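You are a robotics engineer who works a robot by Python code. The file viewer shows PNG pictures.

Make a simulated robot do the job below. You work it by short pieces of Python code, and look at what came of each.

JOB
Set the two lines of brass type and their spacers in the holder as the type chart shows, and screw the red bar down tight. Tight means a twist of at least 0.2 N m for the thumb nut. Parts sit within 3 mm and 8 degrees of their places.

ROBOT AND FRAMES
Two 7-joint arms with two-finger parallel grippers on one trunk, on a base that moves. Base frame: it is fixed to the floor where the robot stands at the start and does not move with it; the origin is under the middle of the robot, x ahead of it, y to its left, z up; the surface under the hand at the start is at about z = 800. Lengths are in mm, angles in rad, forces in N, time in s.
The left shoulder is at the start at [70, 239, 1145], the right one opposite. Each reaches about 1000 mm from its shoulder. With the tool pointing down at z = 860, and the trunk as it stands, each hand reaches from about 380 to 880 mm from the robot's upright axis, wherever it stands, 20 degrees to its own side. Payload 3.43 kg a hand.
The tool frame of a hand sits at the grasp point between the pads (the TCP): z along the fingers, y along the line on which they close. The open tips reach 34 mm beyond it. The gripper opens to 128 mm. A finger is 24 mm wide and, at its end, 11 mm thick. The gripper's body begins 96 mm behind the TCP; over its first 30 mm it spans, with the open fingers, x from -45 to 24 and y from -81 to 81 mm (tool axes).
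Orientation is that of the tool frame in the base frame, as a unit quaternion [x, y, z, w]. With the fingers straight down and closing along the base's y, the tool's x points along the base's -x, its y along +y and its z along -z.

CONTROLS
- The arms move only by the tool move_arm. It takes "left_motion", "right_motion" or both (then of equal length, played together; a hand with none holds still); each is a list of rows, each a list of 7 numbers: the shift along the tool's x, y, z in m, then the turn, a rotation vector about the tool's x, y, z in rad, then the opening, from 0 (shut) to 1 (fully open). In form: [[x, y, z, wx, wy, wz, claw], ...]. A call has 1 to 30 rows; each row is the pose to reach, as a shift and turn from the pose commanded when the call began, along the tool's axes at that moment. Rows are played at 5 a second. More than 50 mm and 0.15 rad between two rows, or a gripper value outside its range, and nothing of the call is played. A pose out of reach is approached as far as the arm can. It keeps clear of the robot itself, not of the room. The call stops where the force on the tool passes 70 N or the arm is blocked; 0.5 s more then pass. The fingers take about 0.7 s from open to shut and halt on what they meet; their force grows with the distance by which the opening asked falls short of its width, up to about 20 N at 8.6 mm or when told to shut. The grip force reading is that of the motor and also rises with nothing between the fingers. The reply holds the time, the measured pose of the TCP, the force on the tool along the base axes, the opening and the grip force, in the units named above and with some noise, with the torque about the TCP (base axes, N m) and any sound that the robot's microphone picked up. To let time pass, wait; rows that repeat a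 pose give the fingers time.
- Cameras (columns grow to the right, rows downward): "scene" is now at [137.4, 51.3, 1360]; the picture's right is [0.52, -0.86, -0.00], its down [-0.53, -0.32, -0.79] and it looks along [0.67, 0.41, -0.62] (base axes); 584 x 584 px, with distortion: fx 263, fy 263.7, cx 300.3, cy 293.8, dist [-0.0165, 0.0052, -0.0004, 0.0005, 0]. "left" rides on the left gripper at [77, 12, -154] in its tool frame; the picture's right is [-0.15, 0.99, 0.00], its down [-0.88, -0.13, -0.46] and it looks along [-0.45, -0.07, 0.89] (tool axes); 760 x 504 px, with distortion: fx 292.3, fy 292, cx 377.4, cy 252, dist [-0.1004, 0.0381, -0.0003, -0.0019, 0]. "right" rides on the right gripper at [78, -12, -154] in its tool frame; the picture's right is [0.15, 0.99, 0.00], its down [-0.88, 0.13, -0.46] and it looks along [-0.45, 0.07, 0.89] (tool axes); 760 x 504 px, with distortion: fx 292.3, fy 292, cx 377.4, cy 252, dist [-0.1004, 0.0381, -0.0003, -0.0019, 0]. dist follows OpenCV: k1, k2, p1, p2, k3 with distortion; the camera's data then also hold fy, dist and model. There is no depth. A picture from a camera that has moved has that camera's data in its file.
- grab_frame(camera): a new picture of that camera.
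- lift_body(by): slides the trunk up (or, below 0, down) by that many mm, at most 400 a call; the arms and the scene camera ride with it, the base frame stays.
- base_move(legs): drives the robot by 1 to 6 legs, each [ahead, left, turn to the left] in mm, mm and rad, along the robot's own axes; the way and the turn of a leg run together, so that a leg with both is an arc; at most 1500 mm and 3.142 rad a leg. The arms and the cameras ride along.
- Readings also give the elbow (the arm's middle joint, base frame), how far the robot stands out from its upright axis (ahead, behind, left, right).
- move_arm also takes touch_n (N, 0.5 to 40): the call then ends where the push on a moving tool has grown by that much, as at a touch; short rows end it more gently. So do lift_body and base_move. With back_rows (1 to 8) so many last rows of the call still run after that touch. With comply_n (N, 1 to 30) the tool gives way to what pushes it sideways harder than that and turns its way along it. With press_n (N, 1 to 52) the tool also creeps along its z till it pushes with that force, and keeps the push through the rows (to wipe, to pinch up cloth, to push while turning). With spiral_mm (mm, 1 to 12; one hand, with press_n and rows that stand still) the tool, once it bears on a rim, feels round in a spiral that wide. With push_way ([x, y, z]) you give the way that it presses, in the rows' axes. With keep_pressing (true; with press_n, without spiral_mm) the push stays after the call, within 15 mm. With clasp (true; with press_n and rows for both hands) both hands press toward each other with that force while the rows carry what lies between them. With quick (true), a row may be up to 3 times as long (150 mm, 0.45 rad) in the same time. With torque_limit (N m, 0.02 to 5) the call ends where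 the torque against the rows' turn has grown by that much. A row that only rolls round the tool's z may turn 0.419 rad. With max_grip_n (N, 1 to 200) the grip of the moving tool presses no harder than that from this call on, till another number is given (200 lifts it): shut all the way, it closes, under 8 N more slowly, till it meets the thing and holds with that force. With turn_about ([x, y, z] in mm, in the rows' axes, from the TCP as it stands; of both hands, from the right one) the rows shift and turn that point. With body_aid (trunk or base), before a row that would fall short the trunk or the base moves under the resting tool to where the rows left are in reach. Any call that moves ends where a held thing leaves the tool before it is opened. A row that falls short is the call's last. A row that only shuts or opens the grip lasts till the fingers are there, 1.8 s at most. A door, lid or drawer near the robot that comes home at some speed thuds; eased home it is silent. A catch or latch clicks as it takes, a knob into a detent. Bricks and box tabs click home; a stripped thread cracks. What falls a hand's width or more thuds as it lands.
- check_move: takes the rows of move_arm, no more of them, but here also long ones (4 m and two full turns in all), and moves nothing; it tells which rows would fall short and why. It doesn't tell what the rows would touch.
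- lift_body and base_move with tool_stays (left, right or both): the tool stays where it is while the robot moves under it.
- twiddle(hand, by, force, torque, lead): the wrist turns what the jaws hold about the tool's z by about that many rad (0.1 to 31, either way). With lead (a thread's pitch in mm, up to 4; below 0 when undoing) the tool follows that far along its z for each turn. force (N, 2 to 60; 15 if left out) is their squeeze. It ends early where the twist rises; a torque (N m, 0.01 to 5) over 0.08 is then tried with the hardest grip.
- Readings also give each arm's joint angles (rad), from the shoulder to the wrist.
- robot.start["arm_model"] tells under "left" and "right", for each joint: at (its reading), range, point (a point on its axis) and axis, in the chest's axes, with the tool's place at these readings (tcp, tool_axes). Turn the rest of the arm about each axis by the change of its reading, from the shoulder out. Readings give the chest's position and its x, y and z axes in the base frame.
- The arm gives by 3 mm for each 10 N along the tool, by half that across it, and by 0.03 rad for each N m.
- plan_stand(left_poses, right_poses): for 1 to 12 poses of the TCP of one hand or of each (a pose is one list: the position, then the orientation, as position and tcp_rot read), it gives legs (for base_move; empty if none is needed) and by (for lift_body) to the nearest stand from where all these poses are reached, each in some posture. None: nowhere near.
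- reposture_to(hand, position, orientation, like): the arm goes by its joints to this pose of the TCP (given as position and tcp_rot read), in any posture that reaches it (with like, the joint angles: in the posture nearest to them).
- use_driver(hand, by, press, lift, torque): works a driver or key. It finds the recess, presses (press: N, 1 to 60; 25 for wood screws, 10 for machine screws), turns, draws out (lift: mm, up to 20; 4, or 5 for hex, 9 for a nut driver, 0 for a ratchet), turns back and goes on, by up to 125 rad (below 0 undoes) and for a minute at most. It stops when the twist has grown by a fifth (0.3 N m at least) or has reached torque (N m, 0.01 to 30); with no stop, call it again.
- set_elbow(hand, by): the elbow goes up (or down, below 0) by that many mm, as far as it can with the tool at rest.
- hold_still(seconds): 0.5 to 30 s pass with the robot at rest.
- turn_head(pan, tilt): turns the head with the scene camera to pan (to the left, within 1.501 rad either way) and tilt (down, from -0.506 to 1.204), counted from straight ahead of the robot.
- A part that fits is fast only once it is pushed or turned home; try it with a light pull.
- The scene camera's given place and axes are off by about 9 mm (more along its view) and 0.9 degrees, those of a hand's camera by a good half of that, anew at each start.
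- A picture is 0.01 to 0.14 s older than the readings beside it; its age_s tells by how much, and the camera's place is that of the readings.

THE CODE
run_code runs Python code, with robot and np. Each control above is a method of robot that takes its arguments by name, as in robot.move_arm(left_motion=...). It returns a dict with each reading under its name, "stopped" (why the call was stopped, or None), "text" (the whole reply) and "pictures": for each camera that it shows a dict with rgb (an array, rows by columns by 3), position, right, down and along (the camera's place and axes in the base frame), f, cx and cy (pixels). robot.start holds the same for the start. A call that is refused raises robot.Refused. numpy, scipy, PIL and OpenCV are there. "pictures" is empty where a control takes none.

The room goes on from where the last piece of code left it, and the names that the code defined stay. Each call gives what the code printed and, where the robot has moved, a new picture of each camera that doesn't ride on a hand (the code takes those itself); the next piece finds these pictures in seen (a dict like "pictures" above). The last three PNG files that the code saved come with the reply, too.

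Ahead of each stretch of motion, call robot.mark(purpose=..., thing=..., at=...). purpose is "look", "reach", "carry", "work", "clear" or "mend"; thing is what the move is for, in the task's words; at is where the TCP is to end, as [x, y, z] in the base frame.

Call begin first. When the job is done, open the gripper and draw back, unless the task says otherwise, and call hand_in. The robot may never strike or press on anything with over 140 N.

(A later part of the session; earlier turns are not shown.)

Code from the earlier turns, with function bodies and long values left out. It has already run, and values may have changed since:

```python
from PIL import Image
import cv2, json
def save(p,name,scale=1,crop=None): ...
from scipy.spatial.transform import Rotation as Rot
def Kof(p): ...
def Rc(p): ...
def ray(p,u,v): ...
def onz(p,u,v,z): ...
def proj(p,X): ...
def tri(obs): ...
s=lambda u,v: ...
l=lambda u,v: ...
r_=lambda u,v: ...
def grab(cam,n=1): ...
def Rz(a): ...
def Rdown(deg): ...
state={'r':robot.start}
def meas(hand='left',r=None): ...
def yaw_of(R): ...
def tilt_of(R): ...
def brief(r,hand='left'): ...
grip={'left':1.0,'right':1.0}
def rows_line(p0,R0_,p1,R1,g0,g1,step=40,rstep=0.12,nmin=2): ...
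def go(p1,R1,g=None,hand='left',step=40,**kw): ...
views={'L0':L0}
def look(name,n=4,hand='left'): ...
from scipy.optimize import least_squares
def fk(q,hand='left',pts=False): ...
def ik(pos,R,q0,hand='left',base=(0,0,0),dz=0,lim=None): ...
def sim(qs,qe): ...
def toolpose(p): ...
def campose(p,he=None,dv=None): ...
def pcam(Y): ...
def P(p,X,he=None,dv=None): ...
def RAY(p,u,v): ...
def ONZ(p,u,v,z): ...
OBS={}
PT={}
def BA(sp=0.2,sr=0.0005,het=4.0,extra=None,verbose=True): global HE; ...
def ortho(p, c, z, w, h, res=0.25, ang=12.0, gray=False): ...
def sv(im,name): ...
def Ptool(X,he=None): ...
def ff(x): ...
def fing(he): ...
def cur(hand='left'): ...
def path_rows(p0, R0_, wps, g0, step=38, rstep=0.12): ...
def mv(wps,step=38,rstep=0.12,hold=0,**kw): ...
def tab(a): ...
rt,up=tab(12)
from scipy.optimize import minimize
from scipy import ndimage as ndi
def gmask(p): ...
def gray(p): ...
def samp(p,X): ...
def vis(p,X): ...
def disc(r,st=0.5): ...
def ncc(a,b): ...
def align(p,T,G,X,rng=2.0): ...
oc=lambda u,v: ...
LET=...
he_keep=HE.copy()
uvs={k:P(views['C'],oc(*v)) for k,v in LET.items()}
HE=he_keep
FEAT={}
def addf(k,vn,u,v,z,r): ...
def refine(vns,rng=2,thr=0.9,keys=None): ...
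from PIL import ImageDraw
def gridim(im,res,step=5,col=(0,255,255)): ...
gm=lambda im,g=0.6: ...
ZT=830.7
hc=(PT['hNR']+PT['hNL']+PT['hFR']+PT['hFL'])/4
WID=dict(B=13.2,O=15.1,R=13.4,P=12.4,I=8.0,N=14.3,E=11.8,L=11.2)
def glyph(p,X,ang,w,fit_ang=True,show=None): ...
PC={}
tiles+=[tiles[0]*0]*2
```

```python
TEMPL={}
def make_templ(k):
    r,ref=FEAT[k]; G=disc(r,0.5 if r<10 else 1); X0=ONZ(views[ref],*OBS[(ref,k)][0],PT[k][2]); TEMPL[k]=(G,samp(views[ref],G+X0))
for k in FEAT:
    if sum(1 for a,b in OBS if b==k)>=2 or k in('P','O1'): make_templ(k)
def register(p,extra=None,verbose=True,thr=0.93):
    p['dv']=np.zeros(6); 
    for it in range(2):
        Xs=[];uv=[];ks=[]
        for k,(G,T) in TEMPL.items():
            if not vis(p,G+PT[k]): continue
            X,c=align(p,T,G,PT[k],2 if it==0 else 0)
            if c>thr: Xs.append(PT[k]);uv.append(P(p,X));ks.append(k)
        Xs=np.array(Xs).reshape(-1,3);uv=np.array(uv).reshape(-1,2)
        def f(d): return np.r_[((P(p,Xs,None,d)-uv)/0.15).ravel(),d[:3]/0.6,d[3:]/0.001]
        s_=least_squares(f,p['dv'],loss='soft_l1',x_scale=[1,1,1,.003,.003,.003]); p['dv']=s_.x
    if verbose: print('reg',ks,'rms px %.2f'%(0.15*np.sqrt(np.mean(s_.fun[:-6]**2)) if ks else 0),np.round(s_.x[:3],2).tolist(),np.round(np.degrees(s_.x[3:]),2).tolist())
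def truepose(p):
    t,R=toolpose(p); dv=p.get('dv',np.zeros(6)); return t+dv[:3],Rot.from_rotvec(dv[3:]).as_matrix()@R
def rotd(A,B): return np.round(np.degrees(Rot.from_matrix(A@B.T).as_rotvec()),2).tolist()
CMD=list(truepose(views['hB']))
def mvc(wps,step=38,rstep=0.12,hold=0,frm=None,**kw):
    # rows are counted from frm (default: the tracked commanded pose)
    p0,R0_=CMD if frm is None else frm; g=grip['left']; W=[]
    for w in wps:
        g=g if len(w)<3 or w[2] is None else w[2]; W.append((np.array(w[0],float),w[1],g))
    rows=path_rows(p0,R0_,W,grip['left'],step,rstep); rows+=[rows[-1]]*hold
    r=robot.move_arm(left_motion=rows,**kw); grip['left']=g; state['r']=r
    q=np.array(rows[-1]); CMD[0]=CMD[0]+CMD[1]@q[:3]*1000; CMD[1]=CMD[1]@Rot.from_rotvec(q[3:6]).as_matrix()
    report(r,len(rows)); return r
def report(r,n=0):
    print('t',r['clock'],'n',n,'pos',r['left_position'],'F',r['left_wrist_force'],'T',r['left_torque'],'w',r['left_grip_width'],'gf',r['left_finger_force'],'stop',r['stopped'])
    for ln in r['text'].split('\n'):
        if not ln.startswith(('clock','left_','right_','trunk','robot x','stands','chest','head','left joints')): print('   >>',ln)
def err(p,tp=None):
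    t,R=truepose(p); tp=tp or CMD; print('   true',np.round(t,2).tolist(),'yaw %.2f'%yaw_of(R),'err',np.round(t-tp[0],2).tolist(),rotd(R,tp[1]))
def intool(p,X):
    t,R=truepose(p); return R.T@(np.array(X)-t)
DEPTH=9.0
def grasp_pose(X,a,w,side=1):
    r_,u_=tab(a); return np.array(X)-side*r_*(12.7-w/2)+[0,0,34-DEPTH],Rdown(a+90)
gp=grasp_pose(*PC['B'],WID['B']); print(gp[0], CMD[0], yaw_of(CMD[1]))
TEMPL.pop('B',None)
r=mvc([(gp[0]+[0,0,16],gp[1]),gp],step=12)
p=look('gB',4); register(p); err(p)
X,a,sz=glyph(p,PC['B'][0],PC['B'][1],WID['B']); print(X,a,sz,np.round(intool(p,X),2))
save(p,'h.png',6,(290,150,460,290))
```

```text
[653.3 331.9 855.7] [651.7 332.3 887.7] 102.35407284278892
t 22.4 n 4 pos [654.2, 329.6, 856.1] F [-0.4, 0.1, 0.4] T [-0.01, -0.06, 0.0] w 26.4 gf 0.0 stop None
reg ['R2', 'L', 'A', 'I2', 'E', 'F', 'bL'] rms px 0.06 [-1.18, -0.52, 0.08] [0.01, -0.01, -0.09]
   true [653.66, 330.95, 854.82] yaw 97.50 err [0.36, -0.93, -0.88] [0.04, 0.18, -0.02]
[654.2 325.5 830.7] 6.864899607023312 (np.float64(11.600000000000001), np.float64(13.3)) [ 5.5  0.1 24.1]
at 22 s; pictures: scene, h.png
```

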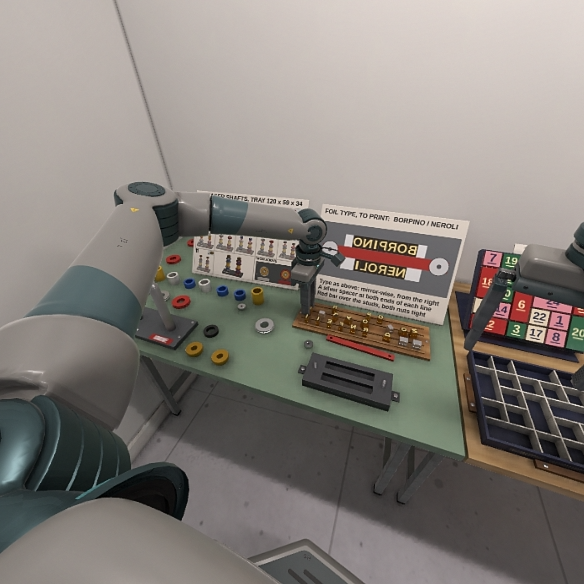

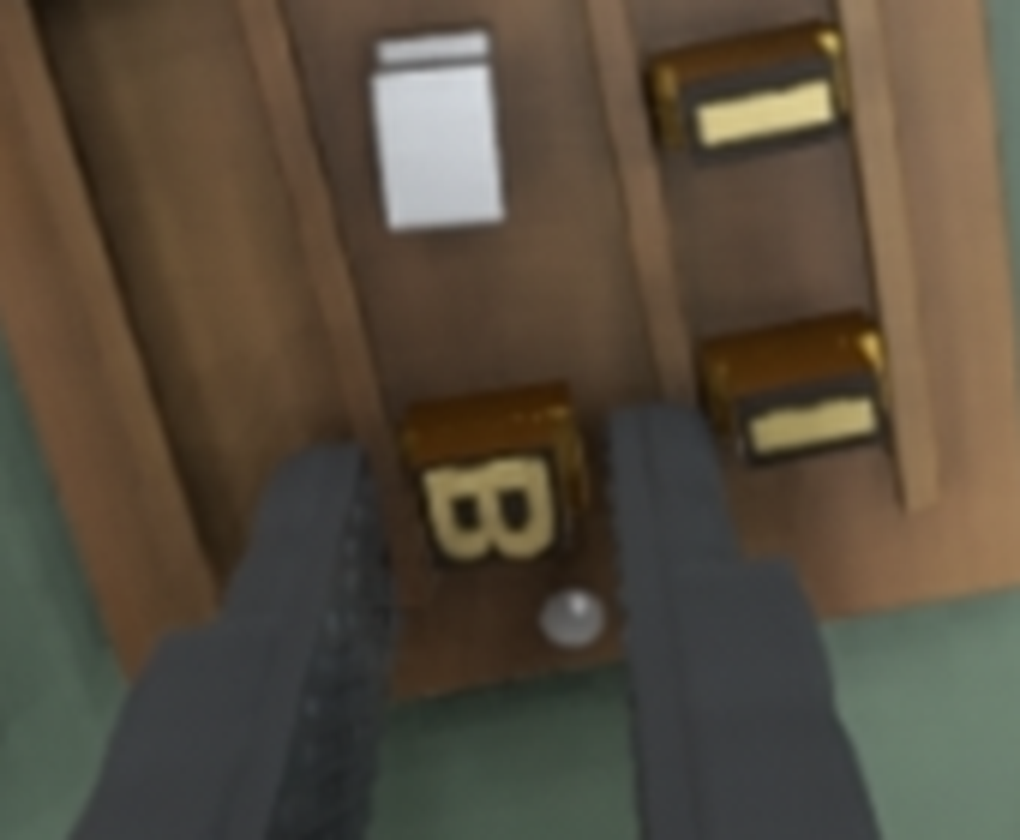

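```python
def shut(g=0.0,**kw):
    r=robot.move_arm(left_motion=[[0,0,0,0,0,0,g]],**kw); grip['left']=g; state['r']=r; report(r,1); return r
r=shut(); p=look('cB',4); register(p); err(p)
X,a,sz=glyph(p,PC['B'][0],PC['B'][1],WID['B']); print(X,a,sz,np.round(intool(p,X),2))
HANG=11.75; HC=np.array([495.36,133.2,823.3]); ZH=823.3
def hp(u,v,z=0): r_,u_=tab(HANG); return HC+r_*u+u_*v+[0,0,z]
inh=intool(p,X)
def tool_for(top,ang=None):
    R=Rdown((HANG if ang is None else ang)+90); return np.array(top)-R@inh,R
robot.mark(purpose='carry',thing='brass type B',at=tool_for(hp(38.5,17.4,13))[0].round().tolist())
t1=tool_for(hp(38.5,17.4,24+5))
r=mvc([(CMD[0]+[0,0,35],CMD[1]),(CMD[0]+[-15,-25,52],CMD[1]),(t1[0]+[10,15,30],t1[1]),t1])
p=look('pB',4); save(p,'h.png',2); save(p,'h2.png',6,(270,90,490,290))
```

```text
t 22.9 n 1 pos [654.2, 329.7, 856.3] F [0.1, 0.4, 1.3] T [0.02, 0.01, 0.0] w 15.1 gf 19.9 stop None
reg ['R2', 'L', 'A', 'I1', 'I2', 'E', 'F', 'bL'] rms px 0.06 [-1.13, -0.5, 0.13] [0.01, -0.01, -0.11]
   true [653.76, 331.06, 855.11] yaw 97.48 err [0.45, -0.83, -0.59] [0.0, 0.21, -0.03]
[654.5 325.  830.7] 5.8050557600703225 (np.float64(11.100000000000001), np.float64(13.3)) [ 6.1 -0.1 24.4]
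t 26.0 n 13 pos [520.8, 102.0, 877.7] F [0.0, 0.6, -1.4] T [-0.01, -0.02, -0.01] w 15.1 gf 20.4 stop None
at 26 s; pictures: scene, h.png, h2.png
```

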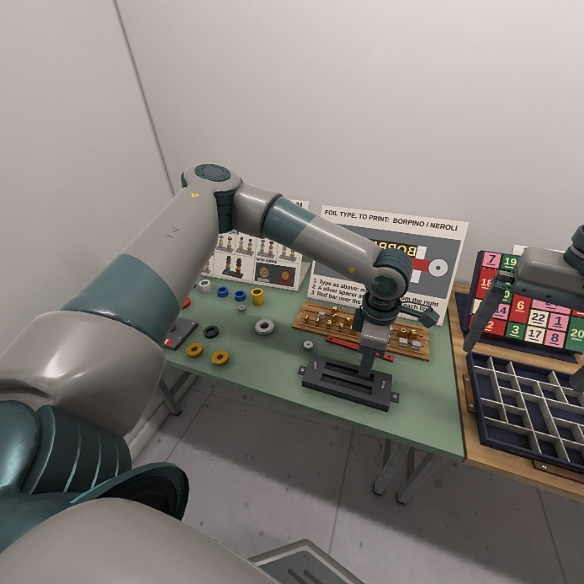

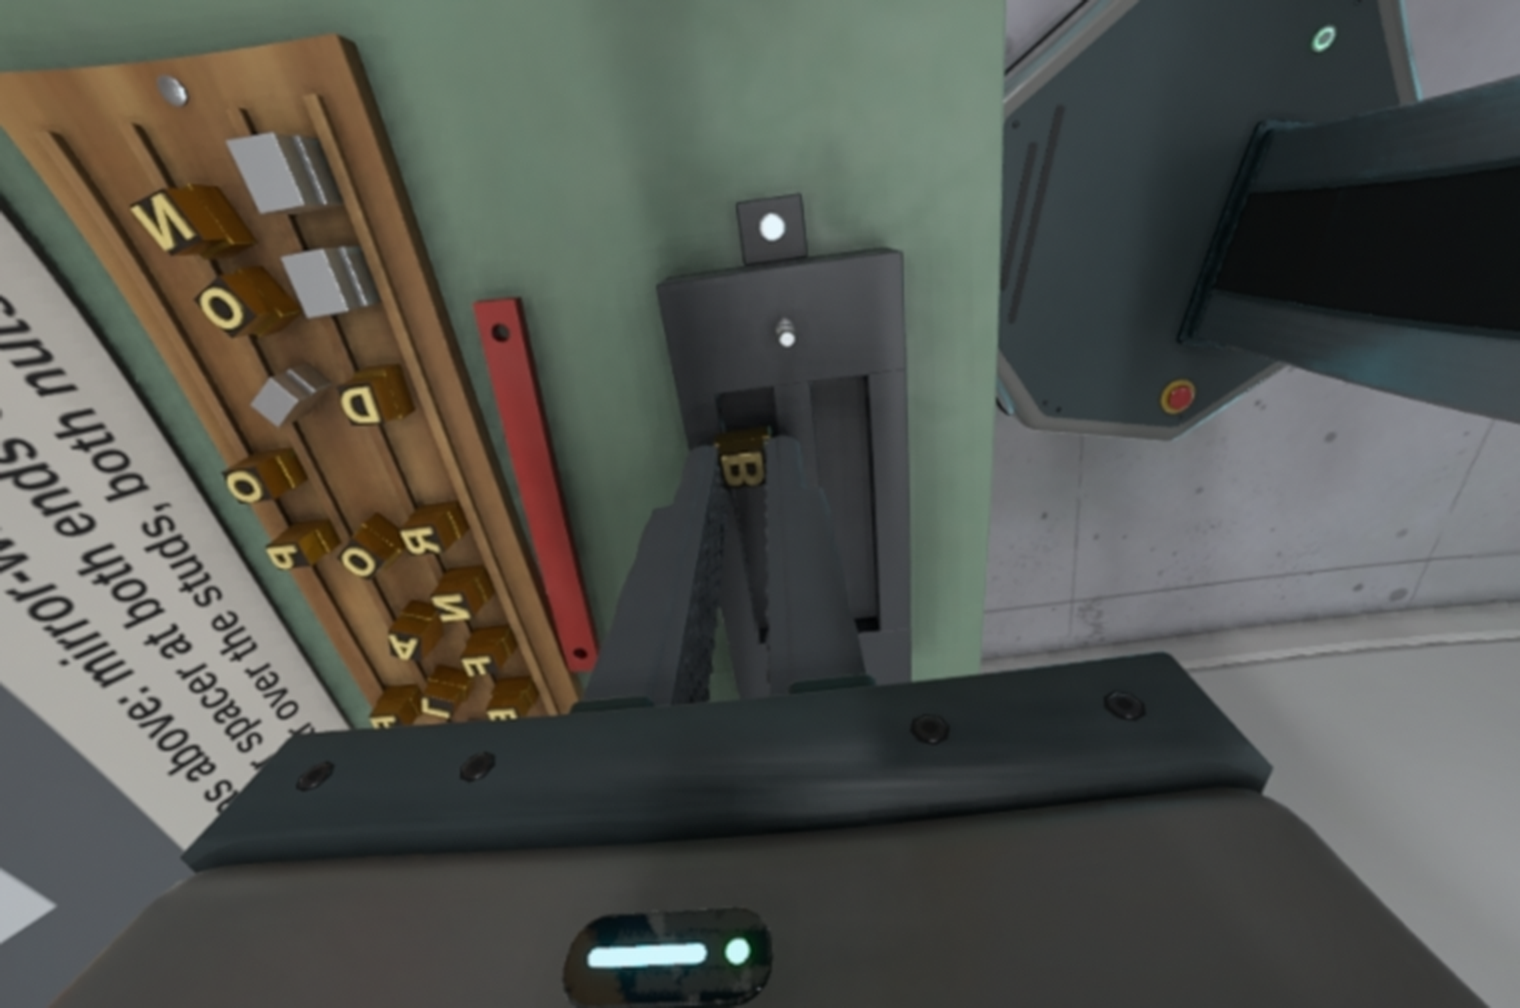

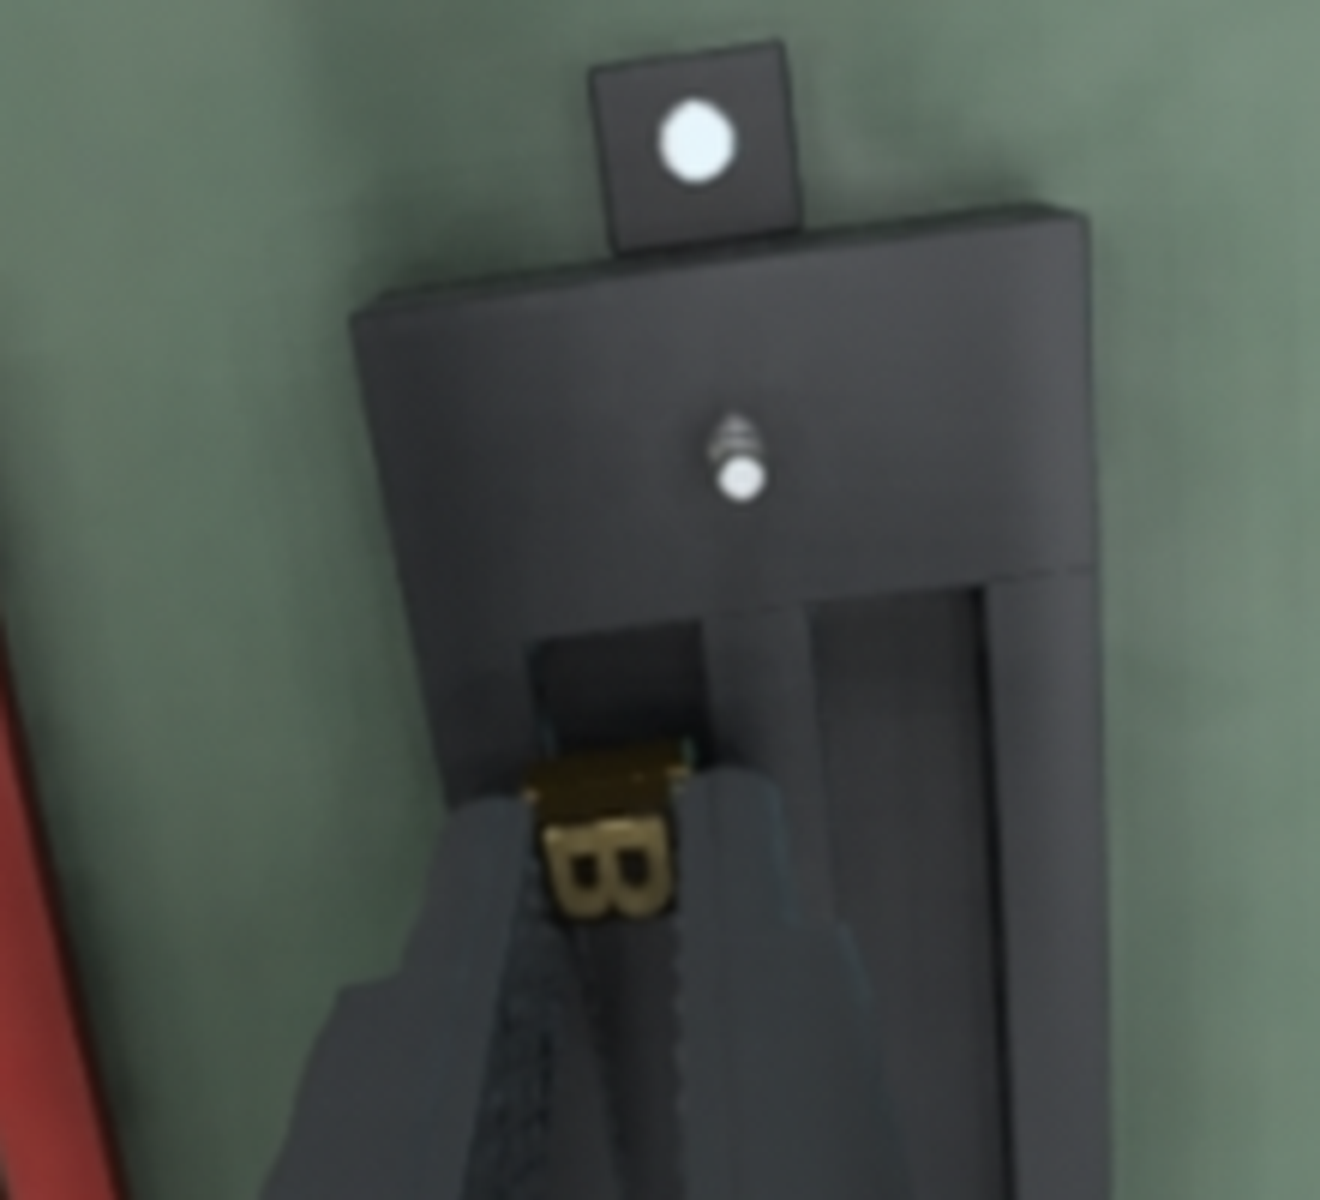

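```python
HM=np.array([495.36,133.2,823.3,11.75,99.7,41.7,59.35,6.7,28.1])  # x,y,z,angle,half length,half width,slot half length,inner v,outer v
def hedges(m):
    a,b,s,vi,vo=m[4:9]; E=[]
    # (u0,v0,u1,v1, outward normal of the top face, kind)
    for sg in(1,-1):
        E.append((-a+4,sg*b,a-4,sg*b,(0,sg),'out'))
        E.append((sg*a,-b+4,sg*a,-14,(sg,0),'out')); E.append((sg*a,14,sg*a,b-4,(sg,0),'out'))
        E.append((-s+5,sg*vo,s-5,sg*vo,(0,-sg),'in')); E.append((-s+5,sg*vi,s-5,sg*vi,(0,sg),'in'))
        for s2 in(1,-1): E.append((s2*s,sg*(vi+4),s2*s,sg*(vo-4),(-s2,0),'in'))
    return E
def hX(m,u,v,z=0):
    r_,u_=tab(m[3]); return m[:3]+np.multiply.outer(u,r_)+np.multiply.outer(v,u_)+[0,0,z]
def chan(p,name):
    if name not in p:
        c=p['rgb'].astype(float); p[name]=ndi.spline_filter(c@([0.33,0.34,0.33] if name=='lum' else [0,1,0]),order=3)
    return p[name]
def edge_obs(p,m,kinds=('out','in'),skip=None,rng=2.0):
    o,R=campose(p); r_,u_=tab(m[3]); out=[]
    for ei,(u0,v0,u1,v1,n,kind) in enumerate(hedges(m)):
        if kind not in kinds: continue
        N=r_*n[0]+u_*n[1]; L=np.hypot(u1-u0,v1-v0); ns=max(2,int(L/5))
        for t in (np.arange(ns)+.5)/ns:
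            u,v=u0+(u1-u0)*t,v0+(v1-v0)*t
            if skip and skip(u,v,kind): continue
            X=hX(m,u,v); T=(r_*(u1-u0)+u_*(v1-v0))/L
            if not vis(p,np.array([X+N*3+T*2,X-N*3+T*2,X+N*3-T*2,X-N*3-T*2])): continue
            side=(o-X)@N/(o[2]-X[2])*(20 if kind=='out' else 11)   # seen width of the wall, mm
            if 0<side<2.2: continue
            ds=np.arange(-rng-.5,rng+.51,0.1)
            G=X+ds[:,None,None]*N+np.linspace(-2,2,7)[None,:,None]*T; uv=P(p,G)
            pr=ndi.map_coordinates(chan(p,'grn' if kind=='out' else 'lum'),[uv[...,1],uv[...,0]],order=3,prefilter=False).mean(1)
            g=ndi.gaussian_filter1d(pr,3,order=1,mode='nearest')*10
            if not(kind=='out' and side<=0): g=-g
            i=np.argmax(g)
            if i<4 or i>len(g)-5 or g[i]<5: continue
            d=ds[i]+0.1*0.5*(g[i-1]-g[i+1])/(g[i-1]-2*g[i]+g[i+1])
            out.append((ei,t,P(p,X+N*d),g[i],d))
    return out
def edge_res(p,m,eo,he=None,dv=None):
    if not eo: return np.zeros(0)
    E=hedges(m); e=np.array([E[a[0]][:4] for a in eo]); t=np.array([a[1] for a in eo]); uv=np.array([a[2] for a in eo])
    u=e[:,0]+(e[:,2]-e[:,0])*t; v=e[:,1]+(e[:,3]-e[:,1])*t; L=np.hypot(e[:,2]-e[:,0],e[:,3]-e[:,1])
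    A=P(p,hX(m,u,v),he,dv); B=P(p,hX(m,u+(e[:,2]-e[:,0])/L,v+(e[:,3]-e[:,1])/L),he,dv); T=B-A; T/=np.linalg.norm(T,axis=1)[:,None]
    return (uv-A)[:,0]*T[:,1]-(uv-A)[:,1]*T[:,0]
def blob(p,X,rad=4.0):
    # centre of a bright disc lying level at X
    X=np.array(X,float)
    for it in range(4):
        G=disc(rad,0.15); g=samp(p,G+X); thr=(np.percentile(g,95)*0.65+np.percentile(g,10)*0.35); w=np.clip((g-thr)/8,0,1)
        X=X+(G*w[:,None]).sum(0)/w.sum()
    return X
register(views['pB']); err(views['pB'])
for k in list(FEAT):
    if k in('hNR','hFR','tNR','tFR','sL','tNL','tFL'): 
        FEAT.pop(k); TEMPL.pop(k,None)
for key in list(OBS):
    if key[1] in ('hNR','hFR','hNL','hFL','tNR','tFR','tNL','tFL','sL'): OBS.pop(key)
FB=FEAT.pop('B')
refine(['pB','gB'],rng=1,thr=0.95)
for vn,(u,v) in dict(B=(190+189/5-.4,40+540/5-.4),pB=(270+741/6-.42,90+478/6-.42),A=(255/2,344/2),C0=(427/2,206/2),A2=(388/2,292/2)).items():
    X=blob(views[vn],ONZ(views[vn],u,v,848),3.5); OBS[(vn,'stR')]=(P(views[vn],X),0.2 if vn in('B','pB') else 0.5)
for vn,(u,v) in dict(B=(190+1245/5-.4,40+383/5-.4),A=(506/2,265/2),C0=(728/2,153/2),A2=(667/2,245/2)).items():
    X=blob(views[vn],ONZ(views[vn],u,v,848),3.5); OBS[(vn,'stL')]=(P(views[vn],X),0.2 if vn in('B',) else 0.4)
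def BA2(evs,sp=0.55,sr=0.001):
    global HE,HM
    cnt={}
    for (vn,k) in OBS: cnt[k]=cnt.get(k,0)+1
    ks=[k for k in cnt if cnt[k]>=2]; vs=sorted({vn for vn,k in OBS}); nv=len(vs)
    for k in ks:
        if k not in PT: vn=[a for a,b in OBS if b==k][0]; PT[k]=ONZ(views[vn],*OBS[(vn,k)][0],848)
    idx={vn:np.array([(ks.index(k),*OBS[(a,k)][0],OBS[(a,k)][1]) for a,k in OBS if a==vn and k in ks]) for vn in vs}
    EO={vn:edge_obs(views[vn],HM) for vn in evs}
    x0=np.r_[HE,np.concatenate([views[v]['dv'] for v in vs]),np.concatenate([PT[k] for k in ks]),HM]
    def f(x):
        X=x[6+6*nv:-9].reshape(-1,3); out=[]
        for i,vn in enumerate(vs):
            a=idx[vn]; dv=x[6+6*i:12+6*i]; out.append(((P(views[vn],X[a[:,0].astype(int)],x[:6],dv)-a[:,1:3])/a[:,3:4]).ravel())
            if vn in EO: out.append(edge_res(views[vn],x[-9:],EO[vn],x[:6],dv)/0.35)
        dv=x[6:6+6*nv].reshape(-1,6)
        return np.concatenate(out+[(dv[:,:3]/sp).ravel(),(dv[:,3:]/sr).ravel(),x[:3]/4,x[3:6]/0.02,fing(x[:6])])
    x=least_squares(f,x0,x_scale='jac',loss='soft_l1',f_scale=2).x; HE=x[:6].copy(); HM=x[-9:].copy()
    for i,v in enumerate(vs): views[v]['dv']=x[6+6*i:12+6*i].copy()
    for i,k in enumerate(ks): PT[k]=x[6+6*nv+3*i:9+6*nv+3*i].copy()
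    print('HE',np.round(HE[:3],2).tolist(),np.round(np.degrees(HE[3:]),3).tolist(),'HM',np.round(HM,2).tolist())
    for v in vs: print(v,np.round(views[v]['dv'][:3],2).tolist(),np.round(np.degrees(views[v]['dv'][3:]),3).tolist(),(len(EO[v]),round(edge_res(views[v],HM,EO[v]).std(),2)) if v in EO else '')
for it in range(2): BA2(['A','B','A2','C0','pB'])
def hloc(X): r_,u_=tab(HM[3]); d=np.array(X)-HM[:3]; return np.array([d@r_,d@u_,d[2]])
print('studs',np.round(hloc(PT['stR']),2).tolist(),np.round(hloc(PT['stL']),2).tolist())
print({k:round(float(PT[k][2]),2) for k in LET},PT['n1'],PT['n2'],PT['bR'],PT['bL'])
for vn in('B','pB'):
    eo=edge_obs(views[vn],HM); print(vn,{ei:(round(float(np.mean([a[4] for a in eo if a[0]==ei])),2),sum(a[0]==ei for a in eo)) for ei in sorted({a[0] for a in eo})})
```

```text
reg ['P', 'O1', 'A', 'O2', 'O3', 'N2', 'F', 'N1', 'R1', 'D'] rms px 0.11 [0.55, -1.69, 0.27] [-0.1, -0.0, -0.0]
   true [521.77, 102.23, 877.44] yaw 101.84 err [2.82, -2.77, 0.74] [0.31, 0.13, 0.09]
HE [4.29, 4.4, -0.31] [0.523, 0.328, -0.492] HM [494.97, 133.72, 822.7, 11.64, 100.53, 42.32, 59.52, 6.46, 28.25]
A [0.37, 1.7, 0.1] [-0.007, -0.078, 0.004] (121, np.float64(0.19))
A2 [0.83, 0.07, -0.15] [-0.04, 0.012, -0.04] (113, np.float64(0.17))
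B [0.3, 0.37, -0.1] [-0.013, 0.087, 0.031] (117, np.float64(0.17))
C [-0.1, -0.54, 0.12] [-0.022, -0.001, 0.001] 
C0 [-1.37, 0.48, -0.65] [0.083, -0.091, 0.006] (140, np.float64(0.45))
gB [-0.91, -0.07, 0.2] [0.001, -0.007, -0.058] 
hB [0.06, -0.66, 0.17] [-0.011, -0.012, 0.021] 
pB [0.3, -0.82, 0.23] [-0.056, 0.03, 0.042] (56, np.float64(0.22))
HE [4.3, 4.43, -0.32] [0.529, 0.326, -0.492] HM [494.97, 133.71, 822.66, 11.63, 100.57, 42.34, 59.53, 6.46, 28.22]
A [0.37, 1.74, 0.09] [-0.008, -0.078, 0.002] (121, np.float64(0.2))
A2 [0.83, 0.09, -0.14] [-0.041, 0.014, -0.041] (113, np.float64(0.17))
B [0.31, 0.38, -0.08] [-0.015, 0.093, 0.029] (117, np.float64(0.18))
C [-0.09, -0.55, 0.13] [-0.022, -0.001, 0.001] 
C0 [-1.44, 0.45, -0.68] [0.087, -0.104, 0.009] (141, np.float64(0.53))
gB [-0.91, -0.07, 0.2] [0.0, -0.007, -0.058] 
hB [0.06, -0.66, 0.17] [-0.011, -0.012, 0.021] 
pB [0.31, -0.83, 0.22] [-0.058, 0.031, 0.046] (56, np.float64(0.22))
studs [80.27, -0.01, 23.07] [-80.36, -0.04, 23.38]
{'B': 831.21, 'R2': 831.1, 'P': 831.75, 'O1': 831.8, 'L': 831.07, 'A': 831.5, 'O2': 831.86, 'O3': 831.87, 'N2': 831.98, 'I1': 831.15, 'I2': 831.32, 'E': 830.98, 'F': 831.4, 'N1': 831.57, 'R1': 831.56, 'D': 831.58} [545.8 269.2 810.6] [571.6 529.9 810. ] [619.   67.5 806.6] [599.2 225.9 806.6]
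B {0: (-0.09, 38), 1: (0.06, 4), 2: (0.1, 4), 4: (-0.14, 21), 5: (-0.08, 2), 7: (-0.08, 38), 8: (0.07, 4), 9: (0.0, 4), 12: (-0.11, 2)}
pB {0: (-0.26, 13), 4: (0.24, 2), 5: (0.19, 2), 7: (-0.02, 34), 11: (-0.14, 3), 12: (-0.01, 2)}
at 26 s; pictures: none, as the robot has not moved
```

```python
eo=edge_obs(views['C0'],HM); print({ei:(round(float(np.mean([a[4] for a in eo if a[0]==ei])),2),round(float(np.std([a[4] for a in eo if a[0]==ei])),2),sum(a[0]==ei for a in eo)) for ei in sorted({a[0] for a in eo})})
for vn in ['A','B','A2','C0','C','hB','gB','pB']:
    print(vn,{k:np.round(P(views[vn],PT[k])-OBS[(a,k)][0],2).tolist() for a,k in OBS if a==vn and k in PT and np.abs(P(views[vn],PT[k])-OBS[(a,k)][0]).max()>0.25})
sv(gridim(gm(ortho(views['C0'],HM[:3],HM[2],220,100,0.125,HM[3]),0.7),0.125,10),'ho.png')
sv(gridim(gm(ortho(views['pB'],hX(HM,30,0),HM[2],170,100,0.1,HM[3]),0.6),0.1,10),'ho2.png')
```

```text
{0: (1.0, 0.42, 38), 1: (-0.24, 0.1, 4), 2: (-0.09, 0.07, 4), 3: (0.0, 0.14, 21), 5: (0.12, 0.02, 2), 6: (-0.11, 0.07, 2), 7: (0.14, 0.15, 38), 8: (0.2, 0.12, 4), 9: (0.88, 0.28, 3), 11: (0.24, 0.11, 21), 12: (0.02, 0.0, 2), 13: (-0.01, 0.09, 2)}
A {'n1': [-0.28, -0.05], 'I1': [-0.27, 0.07], 'I2': [-0.33, 0.07], 'stL': [-0.31, 0.05]}
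B {'tsR': [0.35, 0.06], 'I1': [0.11, -0.34]}
A2 {'tsR': [-0.24, -0.27], 'cBR': [0.37, -0.0]}
C0 {'n1': [0.24, 0.37], 'tsL': [0.25, -0.01], 'cBL': [-0.09, -0.41], 'cBR': [0.14, -0.27], 'B': [0.11, 0.39], 'D': [0.12, 0.27], 'R1': [0.16, 0.3], 'L': [0.18, 0.3], 'I1': [0.3, 0.45], 'F': [0.16, 0.41], 'wash': [0.1, 0.34], 'E': [0.23, 0.3], 'stR': [0.03, 0.52], 'stL': [0.46, 0.54]}
C {'cBL': [0.12, 0.33], 'cBR': [-0.41, 0.14]}
hB {}
gB {}
pB {}
at 26 s; pictures: ho.png, ho2.png
```

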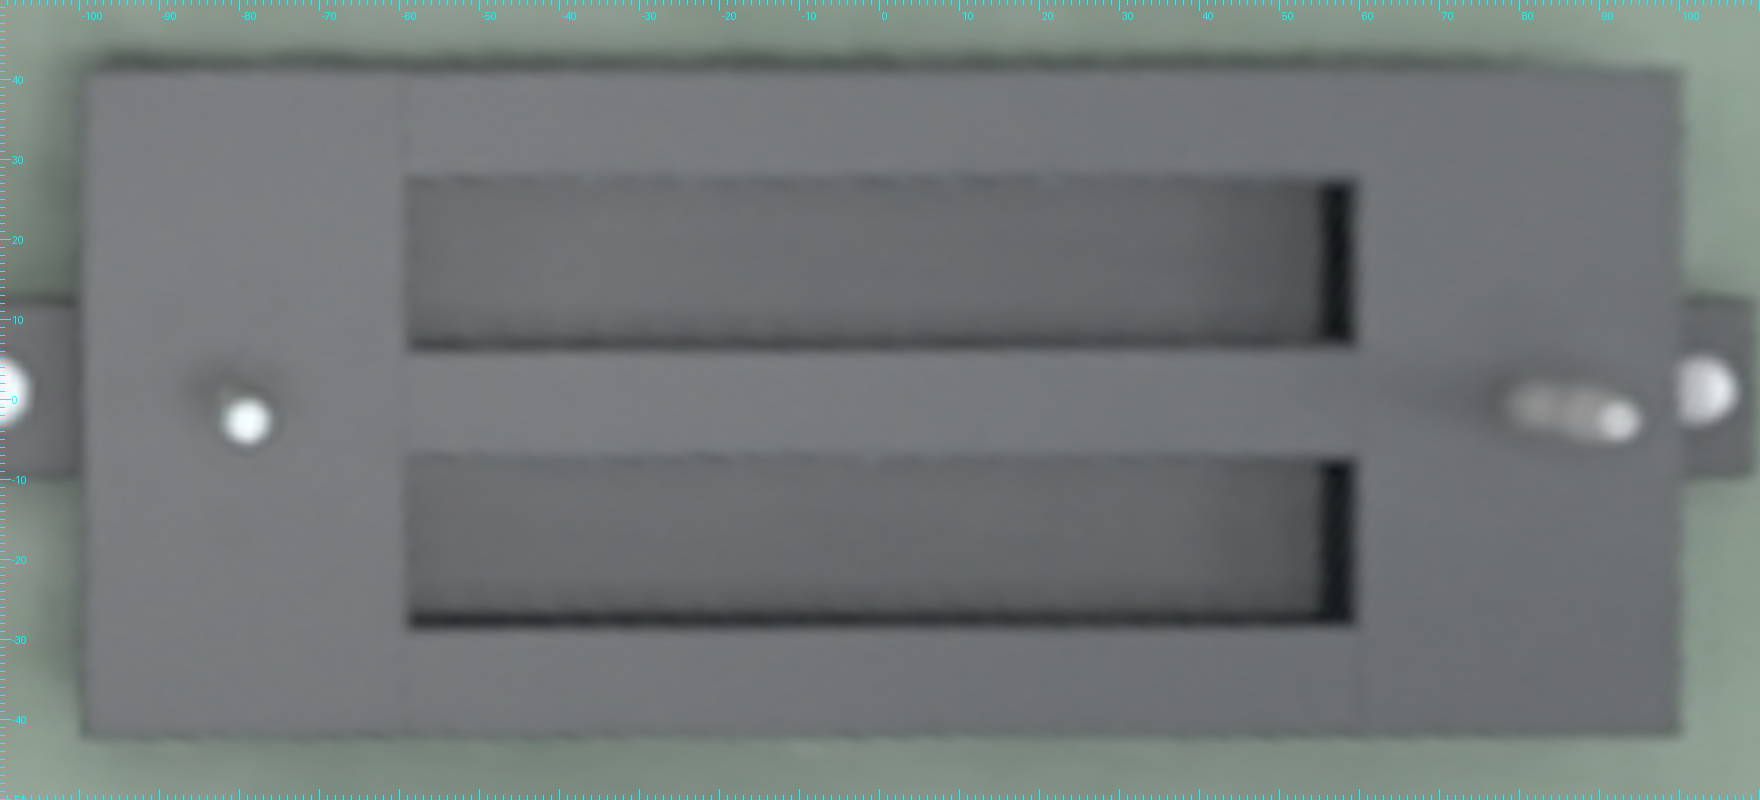

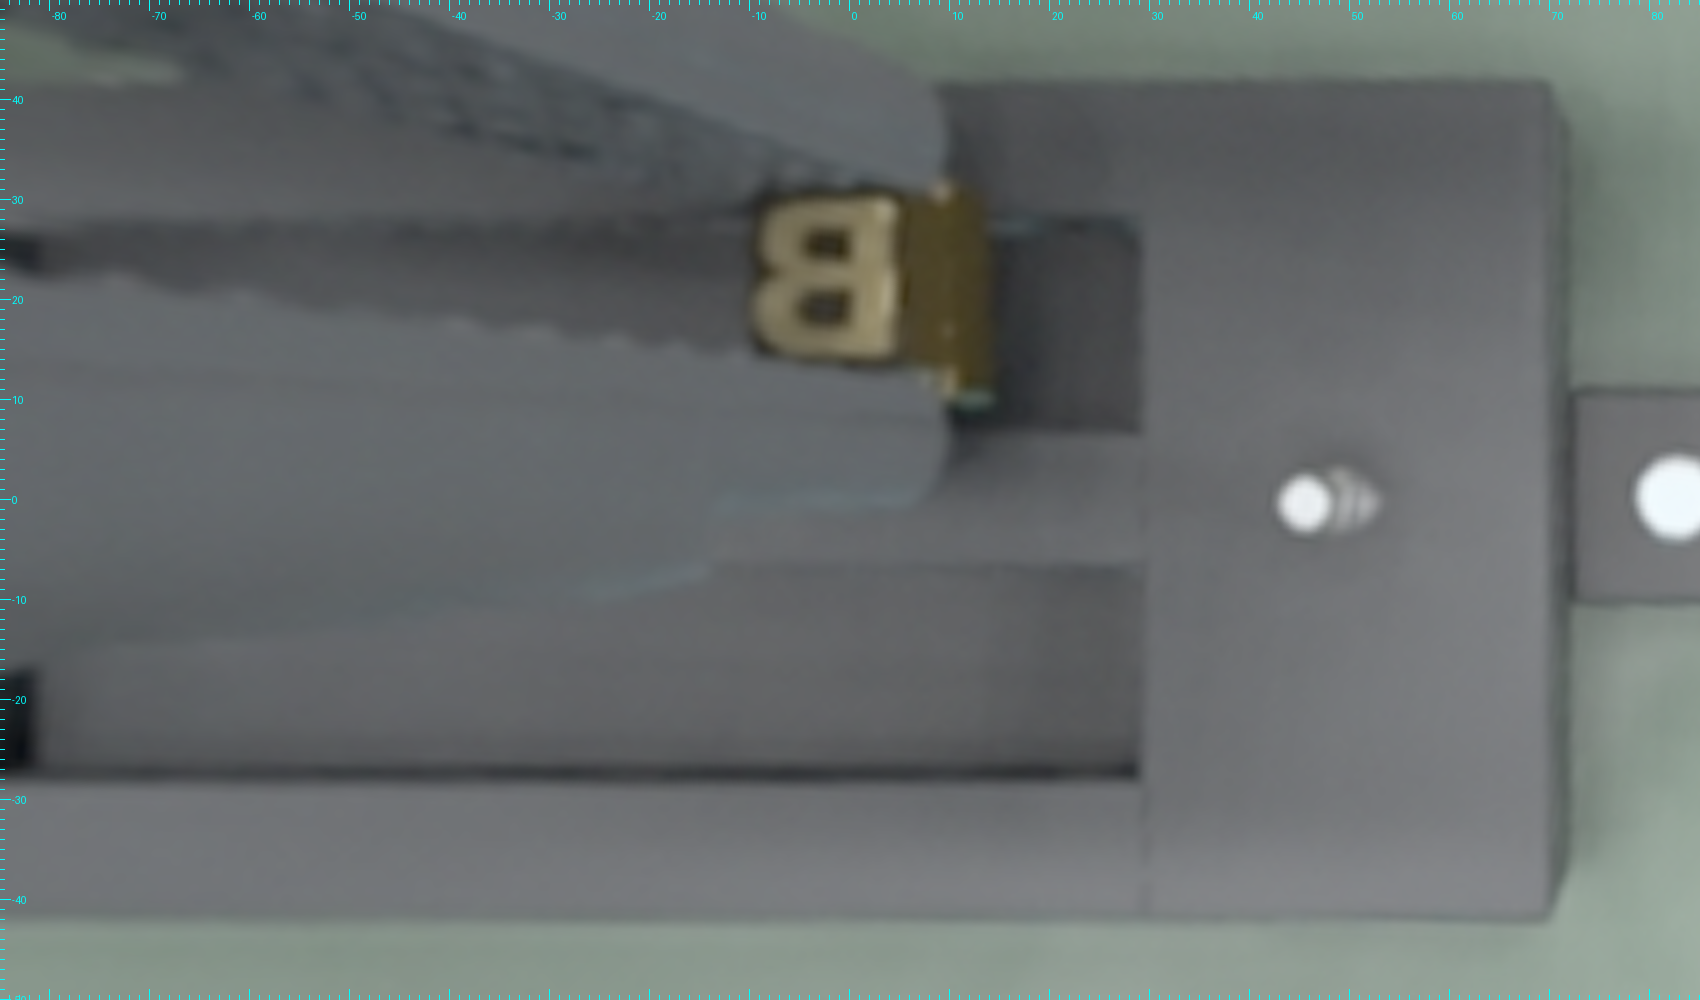

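```python
def edge_obs(p,m,kinds=('out','in'),skip=None,rng=2.0):
    o,R=campose(p); r_,u_=tab(m[3]); out=[]
    for ei,(u0,v0,u1,v1,n,kind) in enumerate(hedges(m)):
        if kind not in kinds: continue
        N=r_*n[0]+u_*n[1]; L=np.hypot(u1-u0,v1-v0); ns=max(2,int(L/5))
        for t in (np.arange(ns)+.5)/ns:
            u,v=u0+(u1-u0)*t,v0+(v1-v0)*t
            if skip and skip(u,v,kind): continue
            X=hX(m,u,v); T=(r_*(u1-u0)+u_*(v1-v0))/L
            if not vis(p,np.array([X+N*3+T*2,X-N*3+T*2,X+N*3-T*2,X-N*3-T*2])): continue
            side=(o-X)@N/(o[2]-X[2])*(20 if kind=='out' else 11)   # seen width of the wall, mm
            if (kind=='out' and side>0) or 0<side<2.2: continue
            ds=np.arange(-rng-.5,rng+.51,0.1)
            G=X+ds[:,None,None]*N+np.linspace(-2,2,7)[None,:,None]*T; uv=P(p,G)
            pr=ndi.map_coordinates(chan(p,'grn' if kind=='out' else 'lum'),[uv[...,1],uv[...,0]],order=3,prefilter=False).mean(1)
            g=ndi.gaussian_filter1d(pr,3,order=1,mode='nearest')*10
            if kind!='out': g=-g
            i=np.argmax(g)
            if i<4 or i>len(g)-5 or g[i]<4: continue
            d=ds[i]+0.1*0.5*(g[i-1]-g[i+1])/(g[i-1]-2*g[i]+g[i+1])
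            out.append((ei,t,P(p,X+N*d),g[i],d))
    return out
for it in range(2): BA2(['A','B','A2','C0','pB'])
print('studs',np.round(hloc(PT['stR']),2).tolist(),np.round(hloc(PT['stL']),2).tolist())
print({k:round(float(PT[k][2]),2) for k in LET},PT['n1'],PT['n2'],PT['bR'],PT['bL'],np.linalg.norm(PT['bR']-PT['bL']))
for vn in('B','pB','C0'):
    eo=edge_obs(views[vn],HM); print(vn,{ei:(round(float(np.mean([a[4] for a in eo if a[0]==ei])),2),sum(a[0]==ei for a in eo)) for ei in sorted({a[0] for a in eo})})
ZT=float(np.median([PT[k][2] for k in LET])); print(ZT)
for k in list(TEMPL): make_templ(k)
register(views['cB']); p=views['cB']; zin=intool(p,[*PT['B'][:2],ZT])[2]; print('zin',zin)
def held(p,inh,w,fit=True,show=None):
    t,R=truepose(p); X=t+R@inh; X2,a,sz=glyph(p,X,yaw_of(R)-90,w,fit,show); return R.T@(X2-t),a-(yaw_of(R)-90),sz,X2
tiles=[]
for vn in('cB','pB'):
    h=held(views[vn],np.array([6.1,-0.1,zin]),13.2,True,tiles); print(np.round(h[0],2).tolist(),h[1],h[2],np.round(hloc(h[3]),2).tolist())
err(views['pB']); sv(cv2.resize(np.hstack(tiles),None,fx=2,fy=2),'t.png')
```

```text
HE [4.21, 4.3, -0.32] [0.49, 0.345, -0.494] HM [494.95, 133.74, 822.17, 11.63, 100.86, 42.4, 59.57, 6.48, 28.25]
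A [0.42, 1.3, 0.19] [0.037, -0.067, 0.014] (113, np.float64(0.18))
A2 [0.86, 0.1, -0.12] [-0.056, 0.012, -0.051] (113, np.float64(0.17))
B [0.3, 0.44, -0.03] [-0.025, 0.111, 0.018] (117, np.float64(0.17))
C [-0.12, -0.55, 0.08] [-0.017, -0.0, 0.009] 
C0 [-1.35, 0.51, -0.68] [0.063, -0.097, -0.005] (142, np.float64(0.52))
gB [-0.95, -0.07, 0.17] [0.001, -0.007, -0.056] 
hB [0.03, -0.64, 0.16] [-0.008, -0.008, 0.025] 
pB [0.31, -0.89, 0.13] [-0.036, 0.015, 0.054] (57, np.float64(0.22))
HE [4.21, 4.3, -0.32] [0.49, 0.345, -0.494] HM [494.95, 133.74, 822.17, 11.63, 100.86, 42.4, 59.57, 6.48, 28.26]
A [0.42, 1.3, 0.19] [0.037, -0.068, 0.014] (113, np.float64(0.18))
A2 [0.86, 0.1, -0.12] [-0.056, 0.012, -0.052] (113, np.float64(0.17))
B [0.3, 0.44, -0.03] [-0.025, 0.11, 0.018] (117, np.float64(0.17))
C [-0.12, -0.55, 0.08] [-0.017, -0.0, 0.009] 
C0 [-1.35, 0.51, -0.68] [0.063, -0.096, -0.005] (142, np.float64(0.52))
gB [-0.95, -0.07, 0.17] [0.001, -0.007, -0.056] 
hB [0.03, -0.64, 0.16] [-0.008, -0.008, 0.025] 
pB [0.31, -0.9, 0.13] [-0.036, 0.015, 0.054] (57, np.float64(0.22))
studs [80.32, 0.01, 23.38] [-80.37, -0.03, 24.24]
{'B': 831.28, 'R2': 831.09, 'P': 831.53, 'O1': 831.59, 'L': 831.02, 'A': 831.33, 'O2': 831.68, 'O3': 831.68, 'N2': 831.79, 'I1': 831.27, 'I2': 831.36, 'E': 830.95, 'F': 831.25, 'N1': 831.51, 'R1': 831.4, 'D': 831.41} [545.7 269.2 810.8] [571.6 529.8 810.3] [619.   67.5 806.5] [599.1 226.  806.6] 159.64149180469772
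B {0: (-0.07, 38), 1: (-0.02, 4), 2: (0.0, 4), 4: (-0.13, 21), 5: (-0.18, 2), 7: (-0.07, 38), 8: (-0.0, 4), 9: (-0.08, 4), 12: (-0.21, 2)}
pB {0: (-0.24, 14), 4: (0.24, 2), 5: (0.27, 2), 7: (-0.01, 34), 11: (-0.15, 3), 12: (0.07, 2)}
C0 {0: (0.98, 38), 1: (-0.34, 4), 2: (-0.2, 4), 3: (0.0, 21), 5: (0.02, 2), 6: (-0.08, 2), 7: (0.14, 38), 8: (-0.01, 4), 9: (0.62, 4), 11: (0.24, 21), 12: (-0.09, 2), 13: (0.01, 2)}
831.3805316911097
reg ['R2', 'L', 'A', 'I1', 'I2', 'E', 'F', 'bL'] rms px 0.05 [-0.89, -0.05, 0.2] [0.0, -0.0, -0.08]
zin 23.801319087916173
[6.4, 0.25, 23.8] -1.7733122853953738 (np.float64(11.100000000000001), np.float64(13.3)) [-155.28, 194.87, 9.21]
[5.95, 0.2, 23.8] -2.2981156614090406 (np.float64(11.700000000000001), np.float64(13.200000000000001)) [41.24, 19.63, 31.28]
   true [521.52, 103.02, 877.3] yaw 101.89 err [2.57, -1.98, 0.59] [0.37, 0.14, 0.14]
at 26 s; pictures: t.png
```

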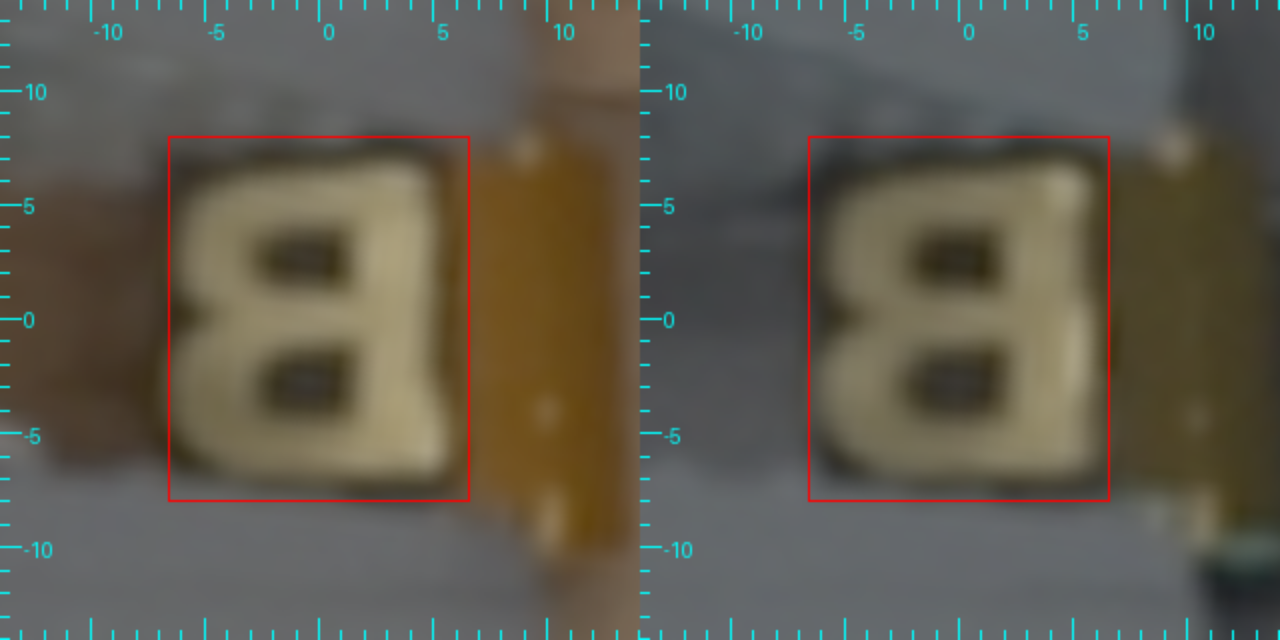

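```python
for it in range(2): BA2(['A','B','A2','pB'])
print('studs',np.round(hloc(PT['stR']),2).tolist(),np.round(hloc(PT['stL']),2).tolist())
ZT=float(np.median([PT[k][2] for k in LET])); print(ZT,np.linalg.norm(PT['bR']-PT['bL']))
for k in list(TEMPL): make_templ(k)
BLOBS={'stR':3.5}
def register(p,verbose=True,thr=0.93,edges=True,skip=None):
    p['dv']=np.zeros(6)
    for it in range(3):
        Xs=[];uv=[];ks=[];sg=[]
        for k,(G,T) in TEMPL.items():
            if not vis(p,G+PT[k]): continue
            X,c=align(p,T,G,PT[k],2 if it==0 else 0)
            if c>thr: Xs.append(PT[k]);uv.append(P(p,X));ks.append(k);sg.append(0.2)
        for k,rad in BLOBS.items():
            if not vis(p,disc(rad+1,1)+PT[k]): continue
            X=blob(p,PT[k],rad)
            if np.linalg.norm(X-PT[k])<(3 if it==0 else 1): Xs.append(PT[k]);uv.append(P(p,X));ks.append(k);sg.append(0.15)
        Xs=np.array(Xs).reshape(-1,3);uv=np.array(uv).reshape(-1,2);sg=np.array(sg)[:,None]
        eo=edge_obs(p,HM,skip=skip,rng=2 if it==0 else 1.2) if edges else []
        def f(d): return np.r_[((P(p,Xs,None,d)-uv)/sg).ravel(),edge_res(p,HM,eo,None,d)/0.35,d[:3]/0.6,d[3:]/0.001]
        s_=least_squares(f,p['dv'],loss='soft_l1',x_scale=[1,1,1,.003,.003,.003]); p['dv']=s_.x
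    if verbose: print('   reg',len(ks),'pts',len(eo),'edges rms/sig %.2f'%np.sqrt(np.mean(s_.fun[:-6]**2)),np.round(s_.x[:3],2).tolist(),np.round(np.degrees(s_.x[3:]),2).tolist())
register(views['cB']); zin=intool(views['cB'],[*PT['B'][:2],ZT])[2]
p=views['pB']; register(p); h=held(p,np.array([6.1,0,zin]),13.2); print(np.round(h[0],2).tolist(),np.round(hloc(h[3]),2).tolist()); err(p)
inh=h[0]; VL=(HM[7]+HM[8])/2; print('VL',VL)
def tool_for(u,v,z,dyaw=0):
    R=Rdown(HM[3]+90+dyaw); return hX(HM,u,v,z)-R@inh,R
t1=tool_for(38.5,VL,26.5)
r=mvc([t1],step=4,frm=truepose(p))
p=look('pB2',3); register(p); err(p,t1); h=held(p,inh,13.2); print(np.round(h[0],2).tolist(),h[1],np.round(hloc(h[3]),2).tolist())
save(p,'h2.png',8,(320,150,440,270))
```

```text
HE [3.97, 4.27, -0.26] [0.485, 0.395, -0.5] HM [494.85, 133.77, 822.91, 11.65, 100.43, 42.18, 59.44, 6.38, 27.67]
A [0.36, 1.18, 0.23] [0.032, -0.072, 0.031] (113, np.float64(0.16))
A2 [0.76, -0.06, -0.15] [-0.039, -0.015, -0.037] (113, np.float64(0.16))
B [0.1, 0.32, -0.13] [0.002, 0.028, 0.033] (117, np.float64(0.14))
C [-0.17, -0.45, 0.01] [-0.027, -0.006, 0.012] 
C0 [-0.48, 0.86, -0.44] [0.033, 0.035, -0.017] 
gB [-0.95, -0.11, 0.1] [0.003, -0.005, -0.055] 
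hB [0.03, -0.66, 0.1] [-0.006, -0.008, 0.027] 
pB [0.22, -0.78, 0.26] [-0.019, 0.011, 0.014] (57, np.float64(0.18))
HE [3.97, 4.27, -0.26] [0.485, 0.395, -0.5] HM [494.85, 133.77, 822.91, 11.65, 100.43, 42.18, 59.44, 6.38, 27.32]
A [0.36, 1.18, 0.23] [0.032, -0.072, 0.031] (113, np.float64(0.16))
A2 [0.76, -0.06, -0.15] [-0.039, -0.015, -0.037] (113, np.float64(0.16))
B [0.1, 0.31, -0.13] [0.002, 0.028, 0.033] (117, np.float64(0.14))
C [-0.17, -0.45, 0.01] [-0.027, -0.006, 0.012] 
C0 [-0.48, 0.86, -0.44] [0.033, 0.035, -0.017] 
gB [-0.95, -0.11, 0.1] [0.003, -0.005, -0.055] 
hB [0.03, -0.66, 0.1] [-0.006, -0.008, 0.027] 
pB [0.22, -0.78, 0.26] [-0.019, 0.011, 0.013] (57, np.float64(0.18))
studs [80.18, 0.03, 22.88] [-80.23, 0.04, 23.2]
831.2868240302249 159.6053929972806
   reg 8 pts 4 edges rms/sig 0.38 [-0.86, -0.09, 0.14] [-0.0, 0.0, -0.1]
   reg 11 pts 57 edges rms/sig 0.45 [0.22, -0.78, 0.25] [-0.02, 0.01, 0.01]
[5.9, 0.2, 23.84] [41.11, 19.65, 30.63]
   true [521.44, 103.13, 877.42] yaw 101.85 err [2.49, -1.86, 0.72] [0.39, 0.14, 0.1]
VL 16.848666780640116
t 27.2 n 2 pos [517.7, 103.9, 874.4] F [0.8, 0.5, -0.8] T [0.0, 0.0, -0.02] w 15.1 gf 19.6 stop None
   reg 11 pts 51 edges rms/sig 0.46 [-0.77, -0.52, -0.59] [0.0, 0.07, 0.01]
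   true [517.0, 105.22, 873.16] yaw 101.84 err [-1.13, -0.07, -0.09] [-0.1, -0.04, 0.19]
[5.95, 0.35, 23.84] -0.7935097446398895 [38.44, 15.6, 26.42]
at 27 s; pictures: scene, h2.png
```

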